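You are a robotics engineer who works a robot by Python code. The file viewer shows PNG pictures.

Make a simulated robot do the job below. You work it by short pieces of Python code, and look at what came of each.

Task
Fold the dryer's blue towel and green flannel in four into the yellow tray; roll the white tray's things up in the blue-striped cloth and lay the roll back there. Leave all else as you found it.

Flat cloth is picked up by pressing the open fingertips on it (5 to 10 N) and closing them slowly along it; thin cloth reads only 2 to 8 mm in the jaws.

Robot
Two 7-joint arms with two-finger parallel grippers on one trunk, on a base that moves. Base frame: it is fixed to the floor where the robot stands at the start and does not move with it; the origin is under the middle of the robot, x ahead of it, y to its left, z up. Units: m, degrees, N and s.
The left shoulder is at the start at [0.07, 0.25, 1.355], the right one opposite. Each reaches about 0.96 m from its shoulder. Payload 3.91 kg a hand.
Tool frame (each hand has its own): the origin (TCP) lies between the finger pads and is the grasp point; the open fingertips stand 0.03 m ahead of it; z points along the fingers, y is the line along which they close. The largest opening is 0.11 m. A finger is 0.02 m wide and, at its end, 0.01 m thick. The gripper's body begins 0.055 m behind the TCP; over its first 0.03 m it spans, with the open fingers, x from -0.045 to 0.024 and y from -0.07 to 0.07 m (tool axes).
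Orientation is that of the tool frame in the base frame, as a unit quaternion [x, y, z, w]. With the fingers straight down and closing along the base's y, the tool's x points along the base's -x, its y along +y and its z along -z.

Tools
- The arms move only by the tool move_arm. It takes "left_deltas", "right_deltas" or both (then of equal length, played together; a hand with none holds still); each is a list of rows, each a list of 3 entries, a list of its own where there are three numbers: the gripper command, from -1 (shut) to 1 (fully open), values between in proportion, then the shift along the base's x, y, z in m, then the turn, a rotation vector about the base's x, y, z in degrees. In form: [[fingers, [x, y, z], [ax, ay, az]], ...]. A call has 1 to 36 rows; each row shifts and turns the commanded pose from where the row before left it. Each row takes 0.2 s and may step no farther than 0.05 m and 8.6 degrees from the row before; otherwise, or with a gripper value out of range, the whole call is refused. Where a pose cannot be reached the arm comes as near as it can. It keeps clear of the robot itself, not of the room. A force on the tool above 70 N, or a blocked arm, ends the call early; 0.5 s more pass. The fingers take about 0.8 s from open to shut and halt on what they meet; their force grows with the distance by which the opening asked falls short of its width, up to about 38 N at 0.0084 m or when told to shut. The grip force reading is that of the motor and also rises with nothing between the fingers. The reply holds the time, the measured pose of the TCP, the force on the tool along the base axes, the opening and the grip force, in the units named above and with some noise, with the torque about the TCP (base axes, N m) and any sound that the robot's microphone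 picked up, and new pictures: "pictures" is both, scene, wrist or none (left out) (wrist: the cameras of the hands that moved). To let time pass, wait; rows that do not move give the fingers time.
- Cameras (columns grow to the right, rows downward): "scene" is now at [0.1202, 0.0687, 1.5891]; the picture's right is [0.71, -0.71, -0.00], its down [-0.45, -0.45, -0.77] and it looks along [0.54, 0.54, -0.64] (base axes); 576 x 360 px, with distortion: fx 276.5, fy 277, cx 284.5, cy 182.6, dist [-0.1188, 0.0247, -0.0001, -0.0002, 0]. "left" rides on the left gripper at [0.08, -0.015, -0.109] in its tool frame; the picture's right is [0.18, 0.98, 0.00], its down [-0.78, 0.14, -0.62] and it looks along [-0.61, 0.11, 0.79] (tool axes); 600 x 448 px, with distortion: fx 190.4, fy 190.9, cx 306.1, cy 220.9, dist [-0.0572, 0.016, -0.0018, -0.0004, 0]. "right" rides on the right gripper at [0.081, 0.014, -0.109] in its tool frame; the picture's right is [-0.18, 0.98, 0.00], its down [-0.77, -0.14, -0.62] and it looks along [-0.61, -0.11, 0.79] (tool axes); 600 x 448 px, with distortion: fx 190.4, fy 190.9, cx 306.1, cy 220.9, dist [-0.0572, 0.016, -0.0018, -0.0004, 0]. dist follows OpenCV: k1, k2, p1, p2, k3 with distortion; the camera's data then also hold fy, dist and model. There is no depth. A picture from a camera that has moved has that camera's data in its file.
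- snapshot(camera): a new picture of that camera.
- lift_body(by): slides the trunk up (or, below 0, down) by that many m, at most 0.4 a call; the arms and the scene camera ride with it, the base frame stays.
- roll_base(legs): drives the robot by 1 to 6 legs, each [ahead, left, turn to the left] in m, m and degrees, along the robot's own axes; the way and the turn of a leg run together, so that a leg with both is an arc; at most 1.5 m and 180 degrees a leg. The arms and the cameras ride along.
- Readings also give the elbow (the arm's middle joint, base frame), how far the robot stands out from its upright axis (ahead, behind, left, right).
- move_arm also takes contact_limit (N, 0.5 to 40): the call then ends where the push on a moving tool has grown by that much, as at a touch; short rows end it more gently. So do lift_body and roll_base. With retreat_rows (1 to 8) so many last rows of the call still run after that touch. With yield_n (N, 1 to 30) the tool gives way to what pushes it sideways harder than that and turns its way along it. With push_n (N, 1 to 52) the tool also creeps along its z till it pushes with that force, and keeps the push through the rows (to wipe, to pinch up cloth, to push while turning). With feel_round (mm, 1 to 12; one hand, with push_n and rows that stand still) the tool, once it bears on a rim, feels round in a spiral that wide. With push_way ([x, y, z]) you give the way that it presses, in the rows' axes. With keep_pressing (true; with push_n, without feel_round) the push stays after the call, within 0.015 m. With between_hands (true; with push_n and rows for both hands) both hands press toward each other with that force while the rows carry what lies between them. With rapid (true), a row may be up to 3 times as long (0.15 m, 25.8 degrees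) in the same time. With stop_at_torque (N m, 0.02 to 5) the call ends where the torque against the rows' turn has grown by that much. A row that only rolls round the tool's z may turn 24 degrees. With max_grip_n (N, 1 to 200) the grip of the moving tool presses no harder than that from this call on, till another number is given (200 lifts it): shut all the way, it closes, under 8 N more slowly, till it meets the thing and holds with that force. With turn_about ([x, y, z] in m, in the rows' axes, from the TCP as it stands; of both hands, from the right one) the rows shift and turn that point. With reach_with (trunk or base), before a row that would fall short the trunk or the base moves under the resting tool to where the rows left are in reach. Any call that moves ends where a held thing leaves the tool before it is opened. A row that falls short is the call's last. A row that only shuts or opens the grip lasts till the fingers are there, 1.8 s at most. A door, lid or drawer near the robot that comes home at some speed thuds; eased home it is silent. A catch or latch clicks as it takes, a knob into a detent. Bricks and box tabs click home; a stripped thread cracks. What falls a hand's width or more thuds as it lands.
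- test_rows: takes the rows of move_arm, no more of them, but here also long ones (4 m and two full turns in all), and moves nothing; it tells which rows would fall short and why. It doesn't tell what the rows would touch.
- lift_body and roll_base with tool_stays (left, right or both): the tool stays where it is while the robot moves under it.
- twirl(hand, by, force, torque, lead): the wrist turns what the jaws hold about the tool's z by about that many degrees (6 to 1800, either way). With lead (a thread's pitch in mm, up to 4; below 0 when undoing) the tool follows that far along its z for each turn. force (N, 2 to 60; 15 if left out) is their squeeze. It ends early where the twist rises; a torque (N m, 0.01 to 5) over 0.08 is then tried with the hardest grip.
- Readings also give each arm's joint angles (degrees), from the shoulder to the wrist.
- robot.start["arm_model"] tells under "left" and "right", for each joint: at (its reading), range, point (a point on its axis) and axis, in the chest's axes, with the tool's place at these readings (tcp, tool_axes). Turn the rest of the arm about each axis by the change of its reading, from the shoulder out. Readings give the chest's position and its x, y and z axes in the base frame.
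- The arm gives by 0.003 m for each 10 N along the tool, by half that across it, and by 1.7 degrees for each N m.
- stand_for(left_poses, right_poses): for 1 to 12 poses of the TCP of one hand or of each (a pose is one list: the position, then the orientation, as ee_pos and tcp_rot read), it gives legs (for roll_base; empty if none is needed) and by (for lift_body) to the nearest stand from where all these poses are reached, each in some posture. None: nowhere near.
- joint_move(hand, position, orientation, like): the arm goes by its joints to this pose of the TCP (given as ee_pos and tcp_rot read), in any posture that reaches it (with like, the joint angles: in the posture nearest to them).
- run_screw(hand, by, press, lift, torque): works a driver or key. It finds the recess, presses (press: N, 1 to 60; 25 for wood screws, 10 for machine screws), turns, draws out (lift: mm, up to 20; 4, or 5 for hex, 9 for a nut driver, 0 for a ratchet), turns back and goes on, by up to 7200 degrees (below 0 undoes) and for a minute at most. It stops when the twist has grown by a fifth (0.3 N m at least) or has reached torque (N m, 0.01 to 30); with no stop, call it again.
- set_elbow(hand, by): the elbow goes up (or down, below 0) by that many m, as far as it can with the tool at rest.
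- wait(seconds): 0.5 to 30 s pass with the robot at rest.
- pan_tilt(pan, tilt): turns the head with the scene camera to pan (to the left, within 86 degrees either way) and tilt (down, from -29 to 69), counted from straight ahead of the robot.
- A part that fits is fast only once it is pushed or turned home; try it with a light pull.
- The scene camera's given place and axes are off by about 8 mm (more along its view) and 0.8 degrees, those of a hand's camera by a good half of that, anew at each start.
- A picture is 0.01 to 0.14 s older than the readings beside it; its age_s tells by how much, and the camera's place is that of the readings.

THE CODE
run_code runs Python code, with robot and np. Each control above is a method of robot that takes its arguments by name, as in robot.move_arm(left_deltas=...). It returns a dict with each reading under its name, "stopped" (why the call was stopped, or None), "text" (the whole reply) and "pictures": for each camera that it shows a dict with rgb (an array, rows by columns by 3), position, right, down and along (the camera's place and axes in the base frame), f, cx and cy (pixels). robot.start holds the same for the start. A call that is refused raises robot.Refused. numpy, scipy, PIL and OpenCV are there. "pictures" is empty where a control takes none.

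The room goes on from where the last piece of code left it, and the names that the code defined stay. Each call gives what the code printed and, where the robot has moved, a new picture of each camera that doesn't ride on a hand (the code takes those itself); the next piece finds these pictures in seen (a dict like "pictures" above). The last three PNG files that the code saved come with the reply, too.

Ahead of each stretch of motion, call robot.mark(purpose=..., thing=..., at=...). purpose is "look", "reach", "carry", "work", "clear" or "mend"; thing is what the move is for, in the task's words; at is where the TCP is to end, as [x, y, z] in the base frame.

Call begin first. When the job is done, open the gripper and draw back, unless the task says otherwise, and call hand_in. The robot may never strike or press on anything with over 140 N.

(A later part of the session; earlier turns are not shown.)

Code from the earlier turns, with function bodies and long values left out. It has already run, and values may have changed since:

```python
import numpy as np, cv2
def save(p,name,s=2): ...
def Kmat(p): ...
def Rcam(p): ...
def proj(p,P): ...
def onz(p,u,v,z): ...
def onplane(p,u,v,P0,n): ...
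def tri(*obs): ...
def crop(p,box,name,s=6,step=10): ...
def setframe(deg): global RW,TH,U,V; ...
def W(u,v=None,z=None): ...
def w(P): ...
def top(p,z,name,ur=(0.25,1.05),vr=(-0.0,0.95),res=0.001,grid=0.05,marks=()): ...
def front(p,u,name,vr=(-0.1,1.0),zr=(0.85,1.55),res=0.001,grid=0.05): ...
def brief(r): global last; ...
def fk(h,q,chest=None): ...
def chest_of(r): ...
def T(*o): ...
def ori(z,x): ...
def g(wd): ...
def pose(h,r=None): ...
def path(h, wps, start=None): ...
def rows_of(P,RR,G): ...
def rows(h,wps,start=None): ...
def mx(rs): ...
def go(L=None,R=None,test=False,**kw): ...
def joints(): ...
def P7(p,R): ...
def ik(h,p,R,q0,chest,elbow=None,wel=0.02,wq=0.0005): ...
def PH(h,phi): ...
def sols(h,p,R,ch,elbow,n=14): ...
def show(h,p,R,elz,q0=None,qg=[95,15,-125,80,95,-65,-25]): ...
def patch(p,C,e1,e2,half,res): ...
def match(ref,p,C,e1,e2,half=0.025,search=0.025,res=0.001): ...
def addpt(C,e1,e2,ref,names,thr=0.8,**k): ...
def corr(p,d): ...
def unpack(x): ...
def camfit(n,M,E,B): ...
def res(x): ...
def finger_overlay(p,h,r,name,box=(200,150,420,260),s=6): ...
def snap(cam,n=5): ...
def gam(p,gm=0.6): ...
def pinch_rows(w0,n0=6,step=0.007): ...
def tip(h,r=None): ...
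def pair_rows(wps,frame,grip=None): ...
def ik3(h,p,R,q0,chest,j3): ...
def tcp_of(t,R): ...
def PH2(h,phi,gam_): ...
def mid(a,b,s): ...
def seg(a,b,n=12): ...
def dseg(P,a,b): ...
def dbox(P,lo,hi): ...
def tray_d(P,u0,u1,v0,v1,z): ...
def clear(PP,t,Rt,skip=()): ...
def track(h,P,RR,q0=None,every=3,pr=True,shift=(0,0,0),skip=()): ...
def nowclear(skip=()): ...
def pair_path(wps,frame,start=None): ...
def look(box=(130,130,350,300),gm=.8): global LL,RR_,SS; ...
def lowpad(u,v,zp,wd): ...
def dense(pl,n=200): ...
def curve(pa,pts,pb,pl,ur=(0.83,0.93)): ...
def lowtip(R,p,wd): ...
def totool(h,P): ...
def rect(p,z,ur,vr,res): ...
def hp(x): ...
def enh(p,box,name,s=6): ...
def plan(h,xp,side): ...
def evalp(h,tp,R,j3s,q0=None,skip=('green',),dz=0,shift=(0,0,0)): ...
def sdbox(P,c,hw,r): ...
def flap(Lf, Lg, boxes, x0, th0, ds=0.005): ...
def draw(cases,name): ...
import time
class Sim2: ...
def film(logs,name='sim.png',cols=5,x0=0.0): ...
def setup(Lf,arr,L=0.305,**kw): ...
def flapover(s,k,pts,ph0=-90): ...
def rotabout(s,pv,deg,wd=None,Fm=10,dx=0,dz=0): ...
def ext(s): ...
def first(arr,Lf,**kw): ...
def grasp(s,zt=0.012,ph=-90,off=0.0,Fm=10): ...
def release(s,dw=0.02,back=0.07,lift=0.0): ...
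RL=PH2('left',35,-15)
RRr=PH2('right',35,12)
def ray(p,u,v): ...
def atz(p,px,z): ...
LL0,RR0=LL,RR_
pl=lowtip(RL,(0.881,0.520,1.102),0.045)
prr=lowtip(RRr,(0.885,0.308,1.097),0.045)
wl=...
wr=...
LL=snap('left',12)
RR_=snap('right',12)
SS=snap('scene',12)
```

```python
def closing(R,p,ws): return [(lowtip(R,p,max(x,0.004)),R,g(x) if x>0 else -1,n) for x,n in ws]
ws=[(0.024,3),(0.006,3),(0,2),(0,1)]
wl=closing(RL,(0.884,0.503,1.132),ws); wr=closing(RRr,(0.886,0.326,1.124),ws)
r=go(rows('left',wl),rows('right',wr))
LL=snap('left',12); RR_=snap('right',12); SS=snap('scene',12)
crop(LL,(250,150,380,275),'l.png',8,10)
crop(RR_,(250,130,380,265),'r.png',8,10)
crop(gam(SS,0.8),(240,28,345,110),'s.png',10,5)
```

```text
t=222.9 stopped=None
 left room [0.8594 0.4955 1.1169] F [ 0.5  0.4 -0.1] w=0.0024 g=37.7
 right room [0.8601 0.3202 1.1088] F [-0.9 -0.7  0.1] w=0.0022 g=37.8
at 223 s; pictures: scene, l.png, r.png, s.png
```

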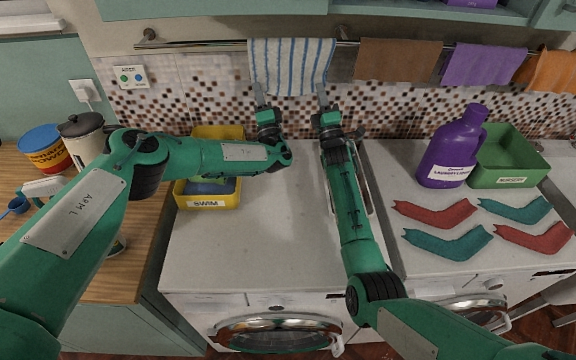

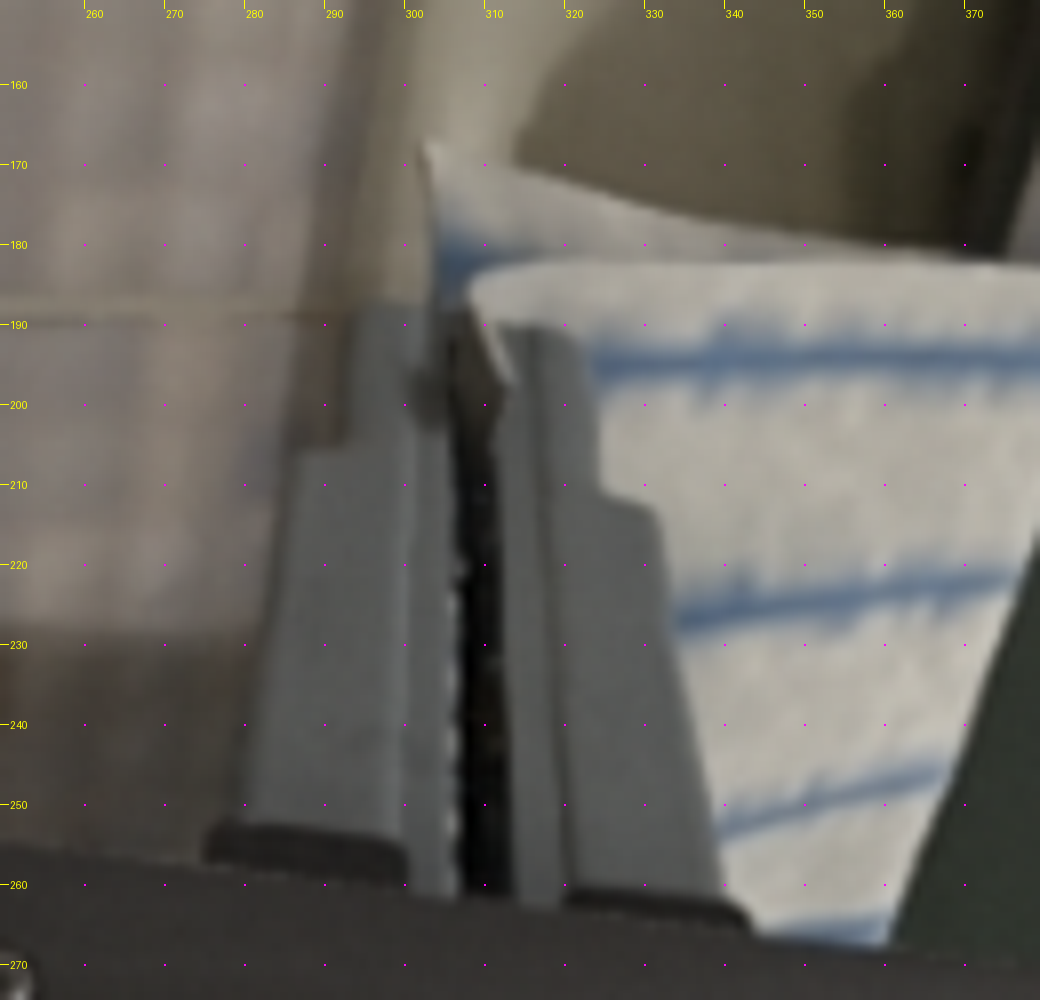

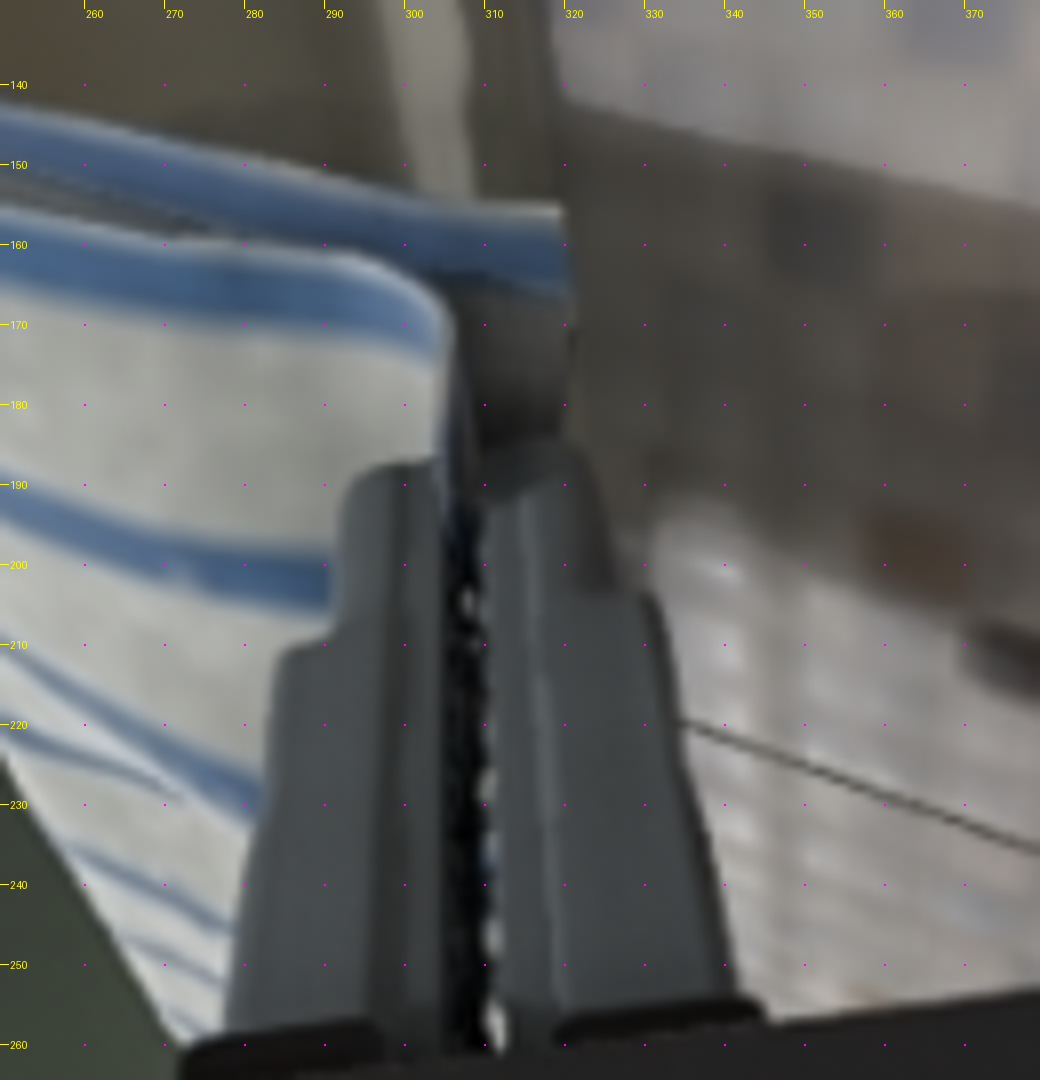

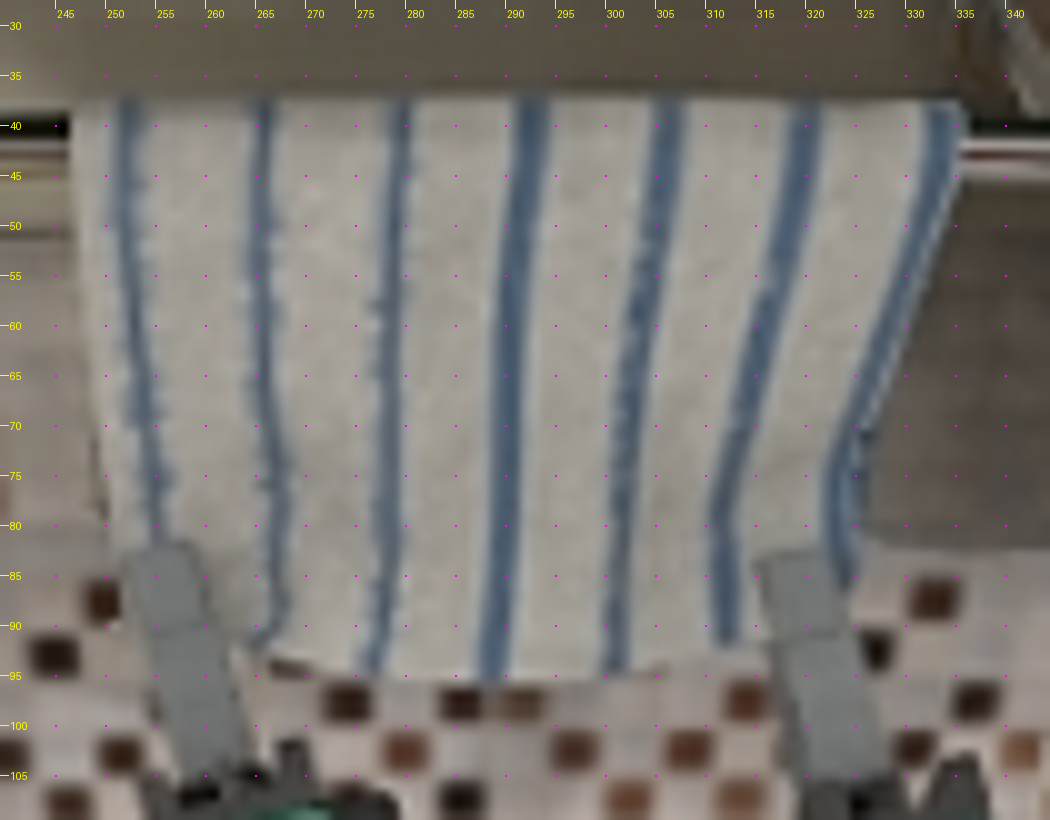

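```python
print(tip('left'),tip('right'))
def two(pts,toe=(-15,12),gr=(-1,-1),dz=(0.003,-0.003)):
    out={}
    for k,(h,sg) in enumerate((('left',1),('right',-1))):
        wp=[]
        for p in pts:
            u,vc,z,ph,hs,n=p[:6]; R=PH2(h,ph,(p[7] if len(p)>7 else toe)[k]); gg=p[6] if len(p)>6 and p[6] is not None else gr[k]
            wp.append((tcp_of((u,vc+sg*hs,z+dz[k]),R),R,gg,n))
        out[h]=wp
    return out
def chk(o,skip=('green','striped'),every=4):
    for h in o: track(h,*path(h,o[h])[:2],skip=skip,every=every)
def run2(o,**kw): return go(rows('left',o['left']),rows('right',o['right']),**kw)
o=two([(0.85,0.415,1.13,35,0.091,4),(0.77,0.419,1.15,28,0.096,6),(0.68,0.424,1.175,15,0.098,7)])
chk(o); run2(o,test=True)
robot.mark(purpose='carry',thing='blue-striped cloth',at=list(W(0.68,0.424,1.175)))
r=run2(o); joints(); nowclear(('green','striped'))
look((200,20,380,230))
```

```text
[0.8832 0.5032 1.1335] [0.8841 0.3264 1.1257]
left 4 [  80    6 -120   61  -30  -96   45] 0.000 el [0.49 0.7  1.21] [(0.087, 'cam', 'yellow'), (0.088, 'upper', 'spray')]
left 8 [  83   12 -120   79  -28 -103   38] 0.000 el [0.49 0.74 1.23] [(0.065, 'upper', 'spray'), (0.07, 'fore', 'spray')]
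left 12 [  87   17 -119   95  -24 -108   32] 0.000 el [0.48 0.78 1.26] [(0.06, 'upper', 'spray'), (0.065, 'fore', 'spray')]
left 16 [  89   20 -117  109  -18 -112   26] 0.000 el [0.48 0.8  1.27] [(0.066, 'upper', 'spray'), (0.071, 'fore', 'spray')]
left 17 [  90   21 -116  112  -17 -113   24] 0.000 el [0.48 0.8  1.28] [(0.068, 'upper', 'spray'), (0.073, 'fore', 'spray')]
  worst (0.06, 'upper', 'spray')
right 4 [ 30  -9  -3  70 -25  25 -76] 0.000 el [0.31 0.24 0.96] [(0.058, 'fore', 'dryer'), (0.061, 'fore', 'white')]
right 8 [ 22  -6  -9  86 -25  11 -72] 0.000 el [0.26 0.22 0.93] [(0.057, 'fore', 'dryer'), (0.091, 'fore', 'white')]
right 12 [ 17  -1 -15 102 -23  -5 -69] 0.000 el [0.22 0.19 0.91] [(0.076, 'fore', 'dryer'), (0.125, 'upper', 'dryer')]
right 16 [ 13   4 -19 115 -19 -22 -70] 0.000 el [0.2  0.16 0.9 ] [(0.105, 'fore', 'dryer'), (0.145, 'upper', 'dryer')]
right 17 [ 13   4 -20 118 -18 -26 -70] 0.000 el [0.2  0.16 0.9 ] [(0.113, 'fore', 'dryer'), (0.149, 'upper', 'dryer')]
  worst (0.054, 'fore', 'dryer')
[(np.float64(0.0157), np.float64(1.86), 17), (np.float64(0.0154), np.float64(1.86), 17)]
every row is in reach
t=226.8 stopped=None
 left room [0.6505 0.5134 1.1714] F [ 1.  -5.8  0.1] w=0.0024 g=38.5
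 right room [0.6506 0.3214 1.1649] F [-0.4  5.4 -0.2] w=0.0022 g=37.9
left [85.1, 22.6, -110.4, 112.2, -22.2, -111.9, 18.4] elbow [0.4699 0.8145 1.2469]
right [12.9, 4.8, -20.6, 119.1, -18.3, -27.0, -69.9] elbow [0.1955 0.1544 0.902 ]
chest [0.0255 0.4323 1.2862]
left [(0.038, 'upper', 'spray'), (0.043, 'fore', 'spray'), (0.155, 'body', 'cabinet')]
right [(0.115, 'fore', 'dryer'), (0.15, 'upper', 'dryer'), (0.165, 'body', 'cabinet')]
at 227 s; pictures: scene, l.png, r.png, s.png
```

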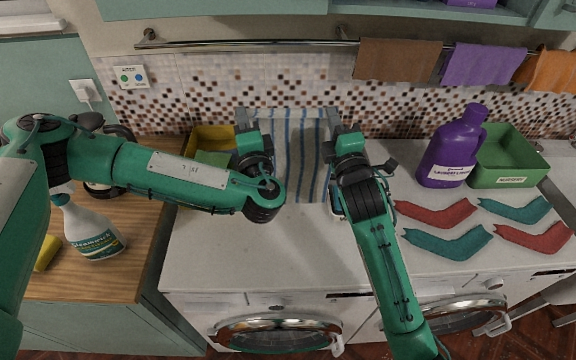

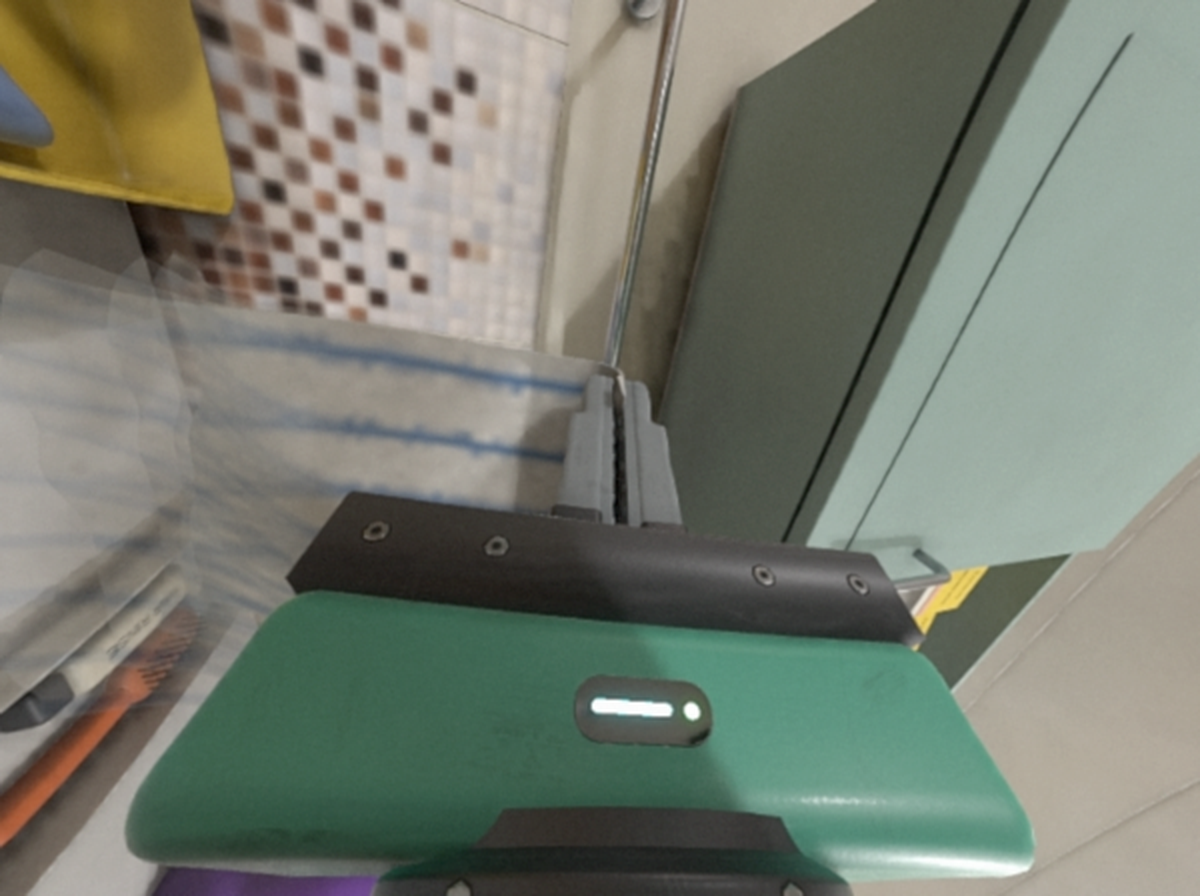

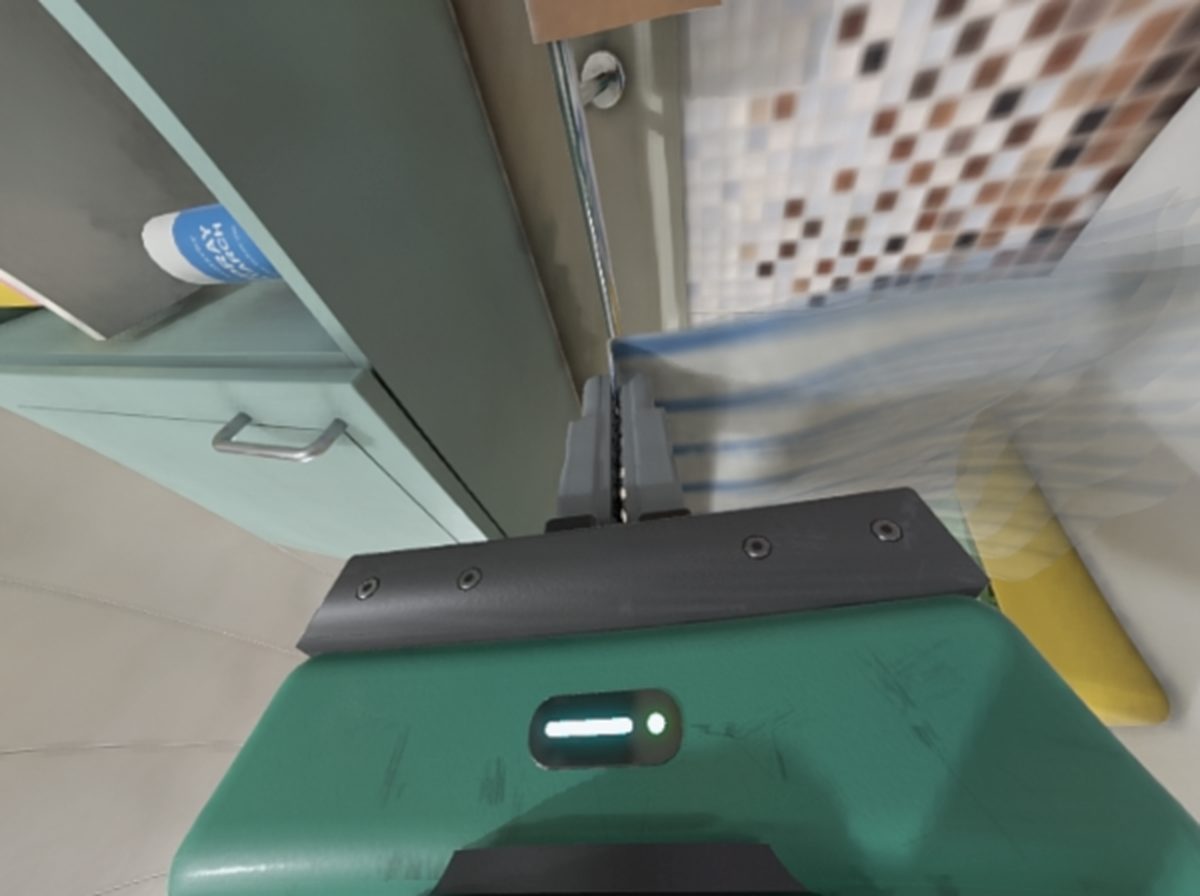

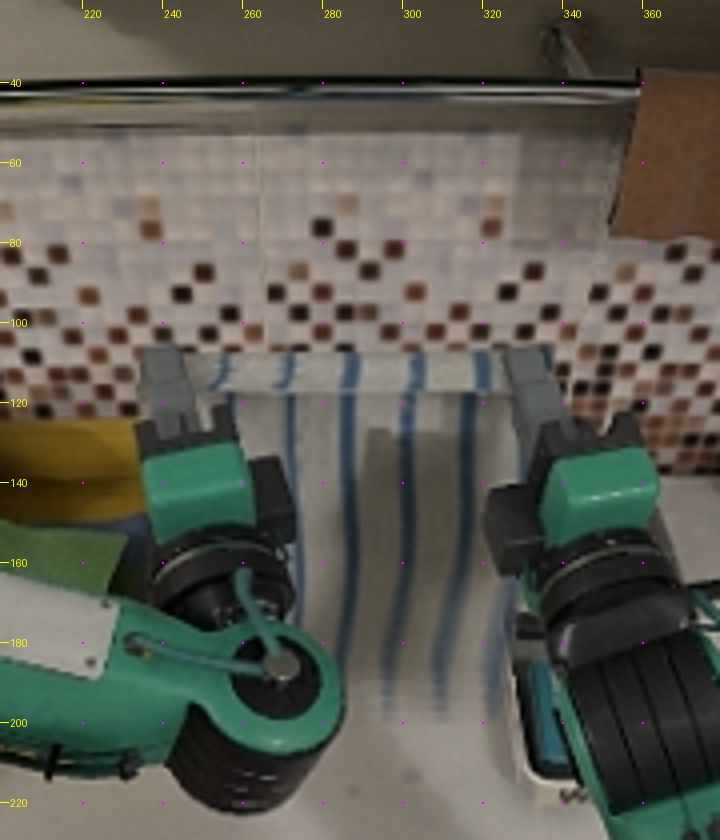

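```python
LL=snap('left',2); RR_=snap('right',2); SS=snap('scene',2)
save(gam(LL,0.8),'l.png'); save(gam(RR_,0.8),'r.png'); crop(gam(SS,0.8),(220,90,370,230),'s.png',6,10)
pts=[(0.735,0.424,1.155,0,0.094,5),(0.765,0.424,1.135,-10,0.093,4),(0.735,0.424,1.105,-18,0.093,4),(0.66,0.424,1.04,-32,0.093,6),(0.56,0.424,0.945,-48,0.093,7),(0.485,0.424,0.875,-58,0.093,7)]
o=two(pts); chk(o,every=3)
```

```text
left 3 [  85   23 -106  108  -13 -104   17] 0.000 el [0.47 0.82 1.25] [(0.039, 'upper', 'spray'), (0.044, 'fore', 'spray')]
left 6 [  85   23 -103  104   -4  -97   13] 0.000 el [0.47 0.81 1.25] [(0.041, 'upper', 'spray'), (0.046, 'fore', 'spray')]
left 9 [  85   23 -101  101    4  -93   10] 0.000 el [0.47 0.81 1.25] [(0.042, 'upper', 'spray'), (0.047, 'fore', 'spray')]
left 12 [  84   23 -100  103    9  -94    8] 0.000 el [0.47 0.82 1.25] [(0.036, 'upper', 'spray'), (0.041, 'fore', 'spray')]
left 15 [ 83  24 -99 107  14 -97   7] 0.000 el [0.47 0.82 1.24] [(0.026, 'upper', 'spray'), (0.031, 'fore', 'spray')]
left 18 [ 81  25 -99 111  18 -99   7] 0.000 el [0.46 0.82 1.22] [(0.012, 'upper', 'spray'), (0.017, 'fore', 'spray')]
left 21 [  77   25  -99  114   22 -102    8] 0.000 el [0.46 0.83 1.2 ] [(-0.004, 'upper', 'spray'), (0.001, 'fore', 'spray')]
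left 24 [  74   25 -100  117   25 -104   10] 0.000 el [0.45 0.83 1.18] [(-0.019, 'upper', 'spray'), (-0.014, 'fore', 'spray')]
left 27 [  70   25 -101  119   27 -104   11] 0.000 el [0.44 0.82 1.16] [(-0.022, 'upper', 'spray'), (-0.017, 'fore', 'spray')]
left 30 [  67   24 -102  120   28 -105   13] 0.000 el [0.44 0.82 1.13] [(-0.015, 'upper', 'spray'), (-0.01, 'fore', 'spray')]
left 33 [  64   24 -103  120   29 -104   14] 0.000 el [0.43 0.82 1.12] [(-0.007, 'upper', 'spray'), (-0.002, 'fore', 'spray')]
  worst (-0.022, 'upper', 'spray')
right 3 [ 19   6 -22 115 -12 -37 -70] 0.000 el [0.24 0.15 0.92] [(0.101, 'fore', 'dryer'), (0.114, 'upper', 'dryer')]
right 6 [ 25   6 -22 111  -7 -46 -71] 0.000 el [0.27 0.15 0.93] [(0.09, 'fore', 'dryer'), (0.091, 'upper', 'dryer')]
right 9 [ 28   6 -22 107  -2 -53 -71] 0.000 el [0.29 0.15 0.94] [(0.079, 'upper', 'dryer'), (0.083, 'fore', 'dryer')]
right 12 [ 27   6 -22 110   0 -60 -71] 0.000 el [0.28 0.15 0.94] [(0.083, 'upper', 'dryer'), (0.086, 'fore', 'dryer')]
right 15 [ 24   6 -22 114   1 -67 -71] 0.000 el [0.27 0.14 0.93] [(0.093, 'fore', 'dryer'), (0.093, 'upper', 'dryer')]
right 18 [ 20   6 -23 118   2 -74 -70] 0.000 el [0.24 0.14 0.92] [(0.104, 'fore', 'dryer'), (0.112, 'upper', 'dryer')]
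right 21 [ 15   7 -23 122   2 -79 -69] 0.000 el [0.21 0.14 0.91] [(0.118, 'fore', 'dryer'), (0.138, 'upper', 'dryer')]
right 24 [  9   7 -24 124   3 -83 -68] 0.000 el [0.17 0.14 0.9 ] [(0.121, 'body', 'dryer'), (0.132, 'fore', 'dryer')]
right 27 [  5   8 -25 126   3 -85 -67] 0.000 el [0.14 0.13 0.89] [(0.095, 'body', 'dryer'), (0.14, 'cam', 'dryer')]
right 30 [  0   9 -25 127   3 -85 -66] 0.000 el [0.11 0.13 0.89] [(0.071, 'body', 'dryer'), (0.114, 'cam', 'dryer')]
right 33 [ -4   9 -26 127   3 -86 -65] 0.000 el [0.08 0.12 0.89] [(0.057, 'body', 'dryer'), (0.092, 'cam', 'dryer')]
  worst (0.057, 'body', 'dryer')
at 230 s; pictures: l.png, r.png, s.png
```

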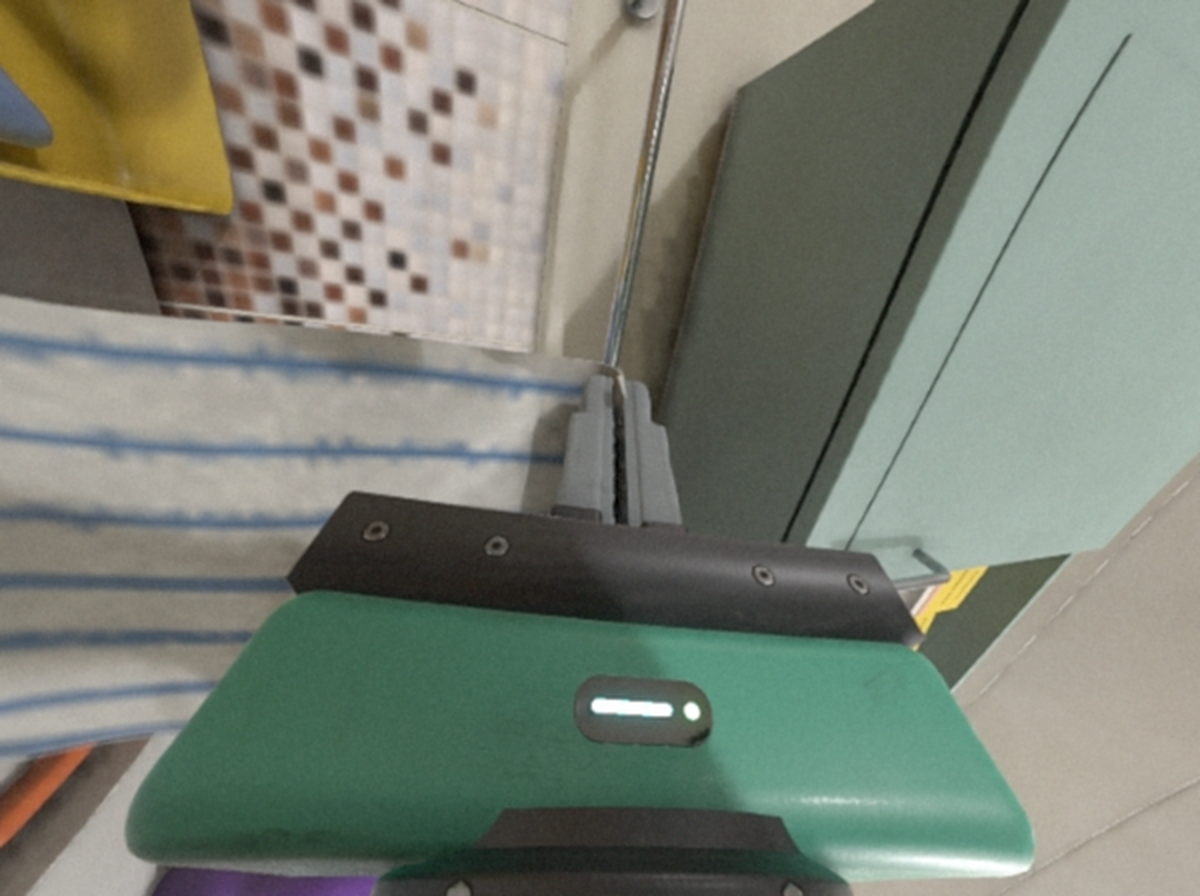

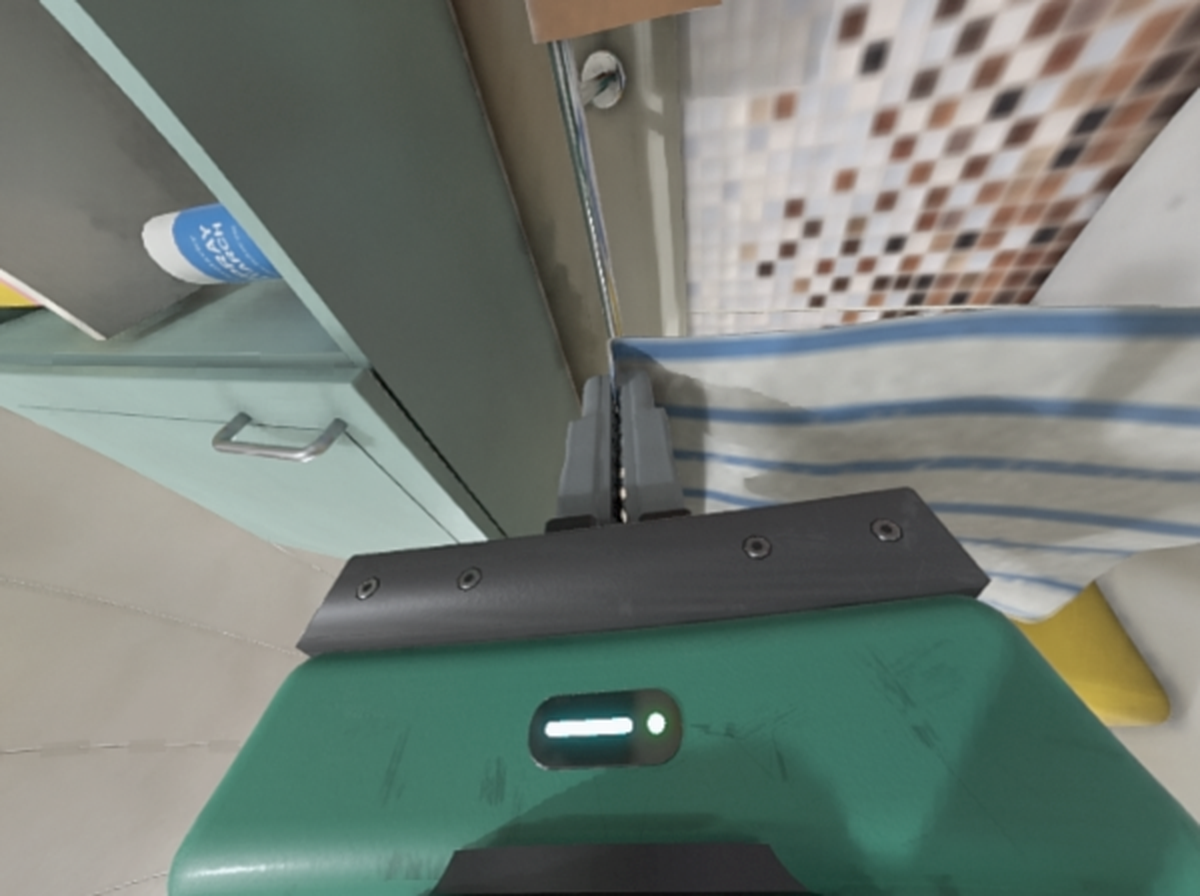

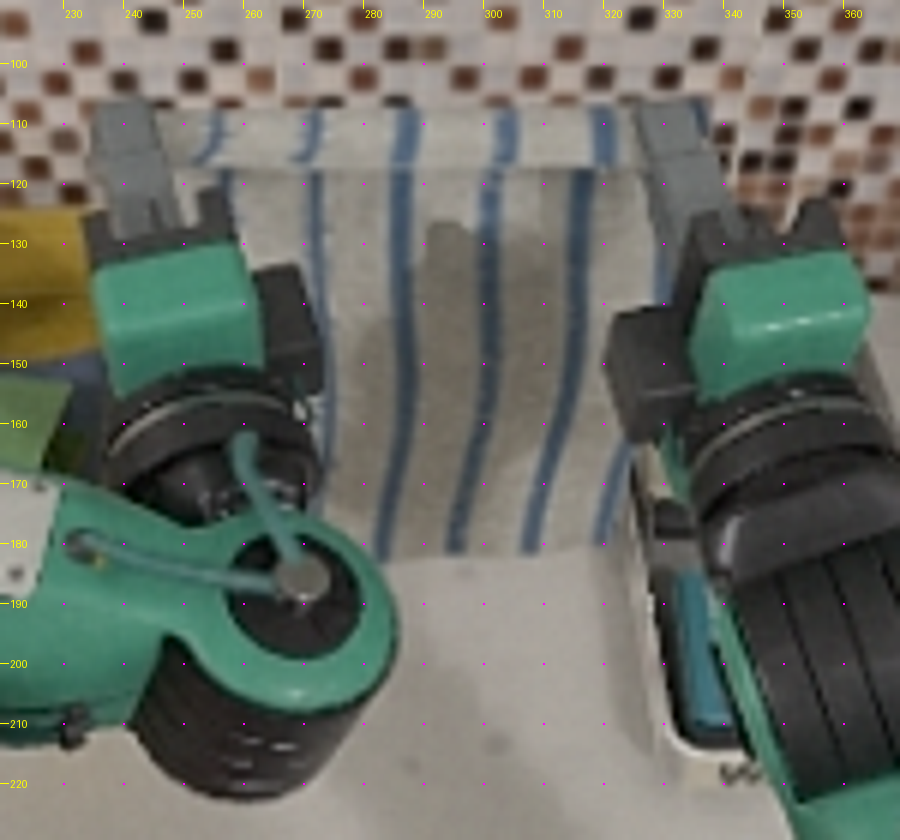

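```python
def edge_row(p,col=301):
    im=p['rgb'].astype(float); b=(im[150:225,285:315,2]-im[150:225,285:315,0]).max(1)
    k=np.where(b>12)[0]; return 150+k.max()+0.5 if len(k) else None
rowsE=[]
for i in range(14):
    S1=snap('scene',1); rowsE.append(edge_row(S1)); time.sleep(0.06)
print(rowsE)
tp=np.array([0.68,0.424,1.175])
for rr in (182,186,190,194,198):
    o_,d_=ray(S1,300,rr); o_=w(o_); d_=w(d_)
    ss=np.linspace(0.5,1.0,501); Pq=o_+ss[:,None]*d_
    print(rr,[ (L_,Pq[np.where(np.hypot(Pq[:,0]-0.68,Pq[:,2]-1.175)<L_)[0].max()].round(3)) for L_ in (0.27,0.29,0.31)])
crop(gam(S1,0.8),(220,90,370,230),'s.png',6,10)
```

```text
[np.float64(197.5), np.float64(196.5), np.float64(197.5), np.float64(197.5), np.float64(197.5), np.float64(196.5), np.float64(197.5), np.float64(196.5), np.float64(197.5), np.float64(197.5), np.float64(196.5), np.float64(197.5), np.float64(197.5), np.float64(197.5)]
182 [(0.27, array([0.711, 0.372, 0.907])), (0.29, array([0.728, 0.37 , 0.889])), (0.31, array([0.743, 0.368, 0.872]))]
186 [(0.27, array([0.696, 0.372, 0.906])), (0.29, array([0.713, 0.37 , 0.888])), (0.31, array([0.729, 0.369, 0.87 ]))]
190 [(0.27, array([0.682, 0.373, 0.905])), (0.29, array([0.699, 0.371, 0.886])), (0.31, array([0.714, 0.369, 0.868]))]
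194 [(0.27, array([0.666, 0.374, 0.906])), (0.29, array([0.683, 0.372, 0.886])), (0.31, array([0.7  , 0.37 , 0.866]))]
198 [(0.27, array([0.651, 0.375, 0.907])), (0.29, array([0.668, 0.373, 0.886])), (0.31, array([0.684, 0.371, 0.866]))]
at 233 s; pictures: s.png
```

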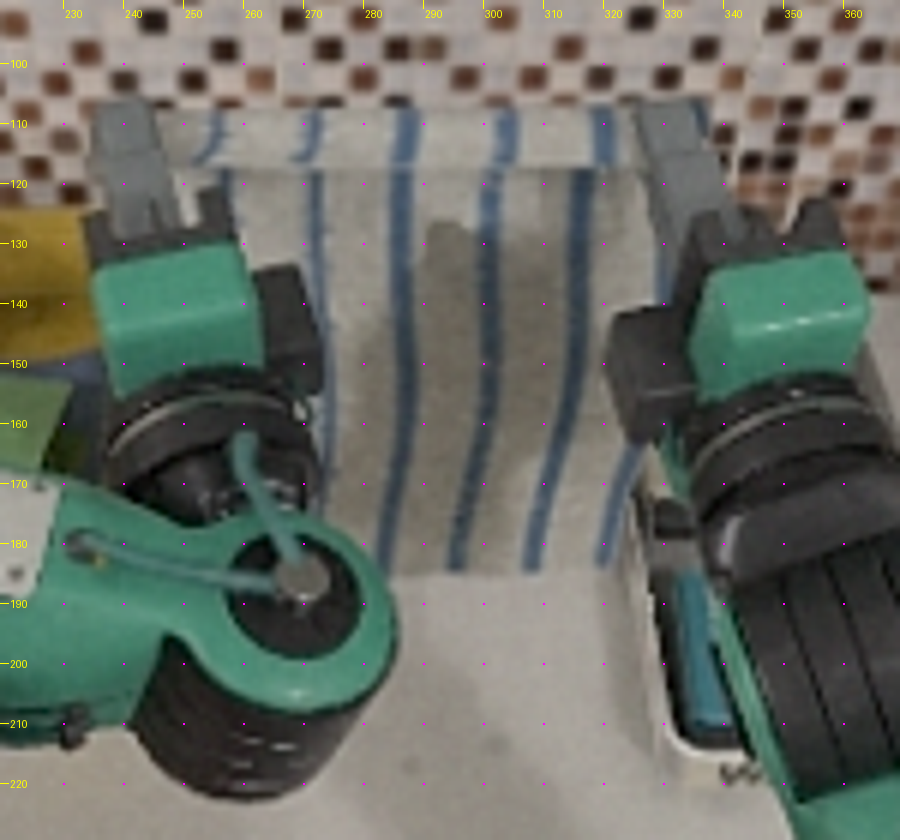

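```python
o=two([(0.735,0.424,1.158,0,0.094,5),(0.768,0.424,1.128,-14,0.0935,5)])
robot.mark(purpose='carry',thing='blue-striped cloth',at=list(W(0.768,0.424,1.128)))
r=run2(o); joints(); nowclear(('green','striped'))
ch=chest_of(last); q=np.array(last['left_joint angles'])
for j3 in (-110,-120,-130,-140):
    qq,e,PP=ik3('left',pose('left')[0],pose('left')[1],q,ch,j3); print(qq.round(),PP[3].round(3),'%.3f'%e)
for j3 in (-120,-130,-140):
    for tp,ph in [((0.66,0.517,1.04),-32),((0.56,0.517,0.945),-48),((0.485,0.517,0.875),-58)]: evalp('left',tp,PH2('left',ph,-15),[j3],q0=[85,15,-125,105,25,-95,20],skip=('green','striped'))
crop(gam(snap('scene',2),0.8),(220,90,370,230),'s.png',6,10)
```

```text
t=235.6 stopped=None
 left room [0.7412 0.5102 1.1367] F [ 0.7 -0.8 -0.2] w=0.0024 g=37.9
 right room [0.741  0.3228 1.1311] F [-0.4  0.4 -0.3] w=0.0022 g=37.9
left [85.1, 22.6, -99.2, 100.3, 7.4, -92.4, 7.6] elbow [0.4706 0.8131 1.251 ]
right [29.6, 6.3, -21.9, 107.3, 0.2, -57.3, -71.1] elbow [0.3014 0.1437 0.949 ]
chest [0.0268 0.4322 1.2859]
left [(0.041, 'upper', 'spray'), (0.046, 'fore', 'spray'), (0.126, 'body', 'cabinet')]
right [(0.075, 'upper', 'dryer'), (0.08, 'fore', 'dryer'), (0.131, 'body', 'cabinet')]
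[  93.   21. -110.  100.   14.  -90.   16.] [0.477 0.799 1.302] 0.000
[ 101.   17. -120.  100.   21.  -87.   25.] [0.478 0.777 1.352] 0.000
[ 109.   12. -130.  100.   28.  -84.   33.] [0.474 0.745 1.4  ] 0.000
[ 116.    5. -140.  100.   34.  -78.   42.] [0.463 0.7   1.445] 0.000
left [0.66  0.517 1.04 ] [  98   18 -120  112   33  -92   25] 0.000 el [0.48 0.79 1.33] [(0.123, 'upper', 'spray'), (0.126, 'fore', 'spray'), (0.134, 'upper', 'cabinet')]
left [0.56  0.517 0.945] [  89   18 -120  118   40  -93   27] 0.000 el [0.48 0.78 1.27] [(0.069, 'upper', 'spray'), (0.074, 'fore', 'spray'), (0.101, 'body', 'dryer')]
left [0.485 0.517 0.875] [  80   18 -120  120   40  -94   29] 0.000 el [0.47 0.78 1.21] [(0.019, 'upper', 'spray'), (0.024, 'fore', 'spray'), (0.052, 'body', 'dryer')]
left [0.66  0.517 1.04 ] [ 107   13 -130  112   39  -85   34] 0.000 el [0.48 0.75 1.39] [(0.133, 'upper', 'cabinet'), (0.138, 'fore', 'cabinet'), (0.156, 'body', 'yellow')]
left [0.56  0.517 0.945] [  98   12 -130  118   46  -85   36] 0.000 el [0.49 0.74 1.33] [(0.101, 'body', 'dryer'), (0.123, 'upper', 'cabinet'), (0.128, 'fore', 'cabinet')]
left [0.485 0.517 0.875] [  89   12 -130  120   46  -86   37] 0.000 el [0.49 0.74 1.27] [(0.052, 'body', 'dryer'), (0.091, 'upper', 'spray'), (0.096, 'fore', 'spray')]
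left [0.66  0.517 1.04 ] [ 115    4 -140  112   45  -77   44] 0.000 el [0.47 0.69 1.44] [(0.145, 'upper', 'cabinet'), (0.15, 'fore', 'cabinet'), (0.156, 'body', 'yellow')]
left [0.56  0.517 0.945] [ 108    3 -140  118   51  -75   45] 0.000 el [0.48 0.68 1.39] [(0.101, 'body', 'dryer'), (0.128, 'upper', 'cabinet'), (0.133, 'fore', 'cabinet')]
left [0.485 0.517 0.875] [  98    2 -140  120   52  -75   47] 0.000 el [0.49 0.68 1.33] [(0.052, 'body', 'dryer'), (0.103, 'neck', 'dryer'), (0.118, 'upper', 'cabinet')]
at 236 s; pictures: scene, s.png
```

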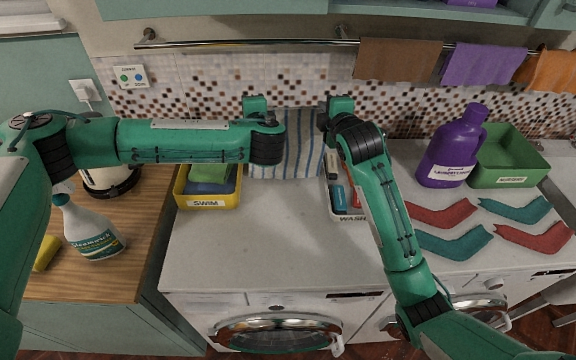

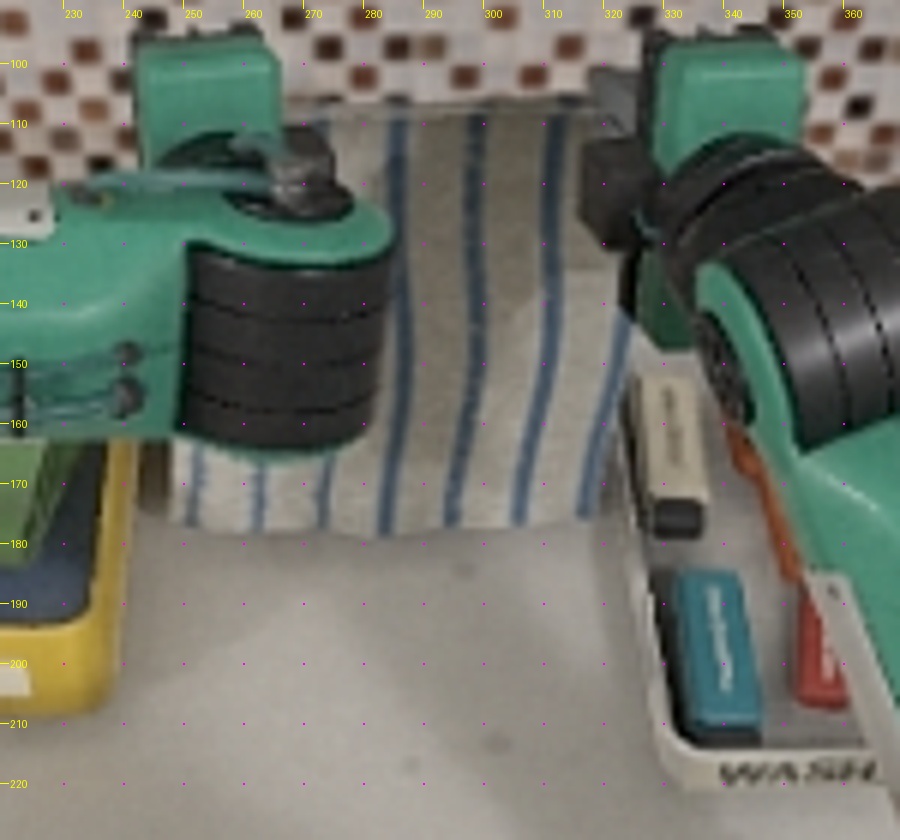

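```python
print(w(onz(SS,283,178.5,0.853)))
r=robot.set_elbow(hand='left',by=0.145); brief(r); joints(); nowclear(('green','striped'))
pts=[(0.735,0.424,1.108,-20,0.0935,4),(0.66,0.424,1.05,-32,0.0935,6),(0.58,0.424,0.965,-45,0.0935,7)]
o=two(pts); chk(o,every=6)
robot.mark(purpose='carry',thing='blue-striped cloth',at=list(W(0.49,0.424,0.88)))
r=run2(o); joints(); nowclear(('green','striped'))
look((220,130,370,280))
```

```text
[0.7762 0.4211 0.853 ]
t=238.0 stopped=None
 left room [0.7409 0.5106 1.1371] F [ 0.6 -1.2 -0.1] w=0.0024 g=38.4
 right room [0.741  0.3226 1.1318] F [-0.3  0.3 -0.3] w=0.0022 g=38.0
left [108.7, 12.3, -129.5, 100.3, 27.5, -84.2, 32.9] elbow [0.4712 0.7482 1.4009]
right [29.8, 6.3, -21.8, 107.2, 0.5, -57.8, -71.1] elbow [0.3024 0.1432 0.95  ]
chest [0.0266 0.4322 1.2866]
left [(0.118, 'fore', 'cabinet'), (0.125, 'body', 'cabinet'), (0.137, 'upper', 'cabinet')]
right [(0.076, 'upper', 'dryer'), (0.081, 'fore', 'dryer'), (0.129, 'body', 'cabinet')]
left 6 [ 108   14 -128  108   35  -85   31] 0.000 el [0.47 0.76 1.4 ] [(0.136, 'fore', 'cabinet'), (0.138, 'upper', 'cabinet')]
left 12 [ 105   14 -128  115   41  -87   33] 0.000 el [0.48 0.76 1.38] [(0.132, 'upper', 'cabinet'), (0.137, 'fore', 'cabinet')]
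left 17 [  99   13 -128  118   44  -86   34] 0.000 el [0.49 0.75 1.34] [(0.118, 'body', 'dryer'), (0.125, 'upper', 'cabinet')]
  worst (0.118, 'body', 'dryer')
right 6 [ 25   6 -23 114   2 -70 -70] 0.000 el [0.28 0.14 0.93] [(0.088, 'upper', 'dryer'), (0.091, 'fore', 'dryer')]
right 12 [ 17   7 -24 122   3 -80 -68] 0.000 el [0.22 0.14 0.91] [(0.116, 'fore', 'dryer'), (0.128, 'upper', 'dryer')]
right 17 [  9   8 -24 125   3 -84 -67] 0.000 el [0.17 0.13 0.9 ] [(0.118, 'body', 'dryer'), (0.133, 'fore', 'dryer')]
  worst (0.076, 'upper', 'dryer')
t=242.0 stopped=None
 left room [0.5591 0.51   0.9887] F [ 0.6 -0.2 -0.2] w=0.0024 g=38.4
 right room [0.5589 0.324  0.9832] F [-0.  -0.4 -0.2] w=0.0022 g=37.8
left [97.1, 15.0, -125.4, 118.0, 42.7, -89.0, 31.7] elbow [0.4841 0.7655 1.3229]
right [9.0, 8.2, -24.3, 125.3, 3.3, -84.3, -66.5] elbow [0.1683 0.1314 0.8969]
chest [0.0254 0.4322 1.2864]
left [(0.12, 'body', 'dryer'), (0.126, 'upper', 'spray'), (0.129, 'upper', 'cabinet')]
right [(0.12, 'body', 'dryer'), (0.135, 'fore', 'dryer'), (0.158, 'body', 'white')]
at 242 s; pictures: scene, l.png, r.png, s.png
```

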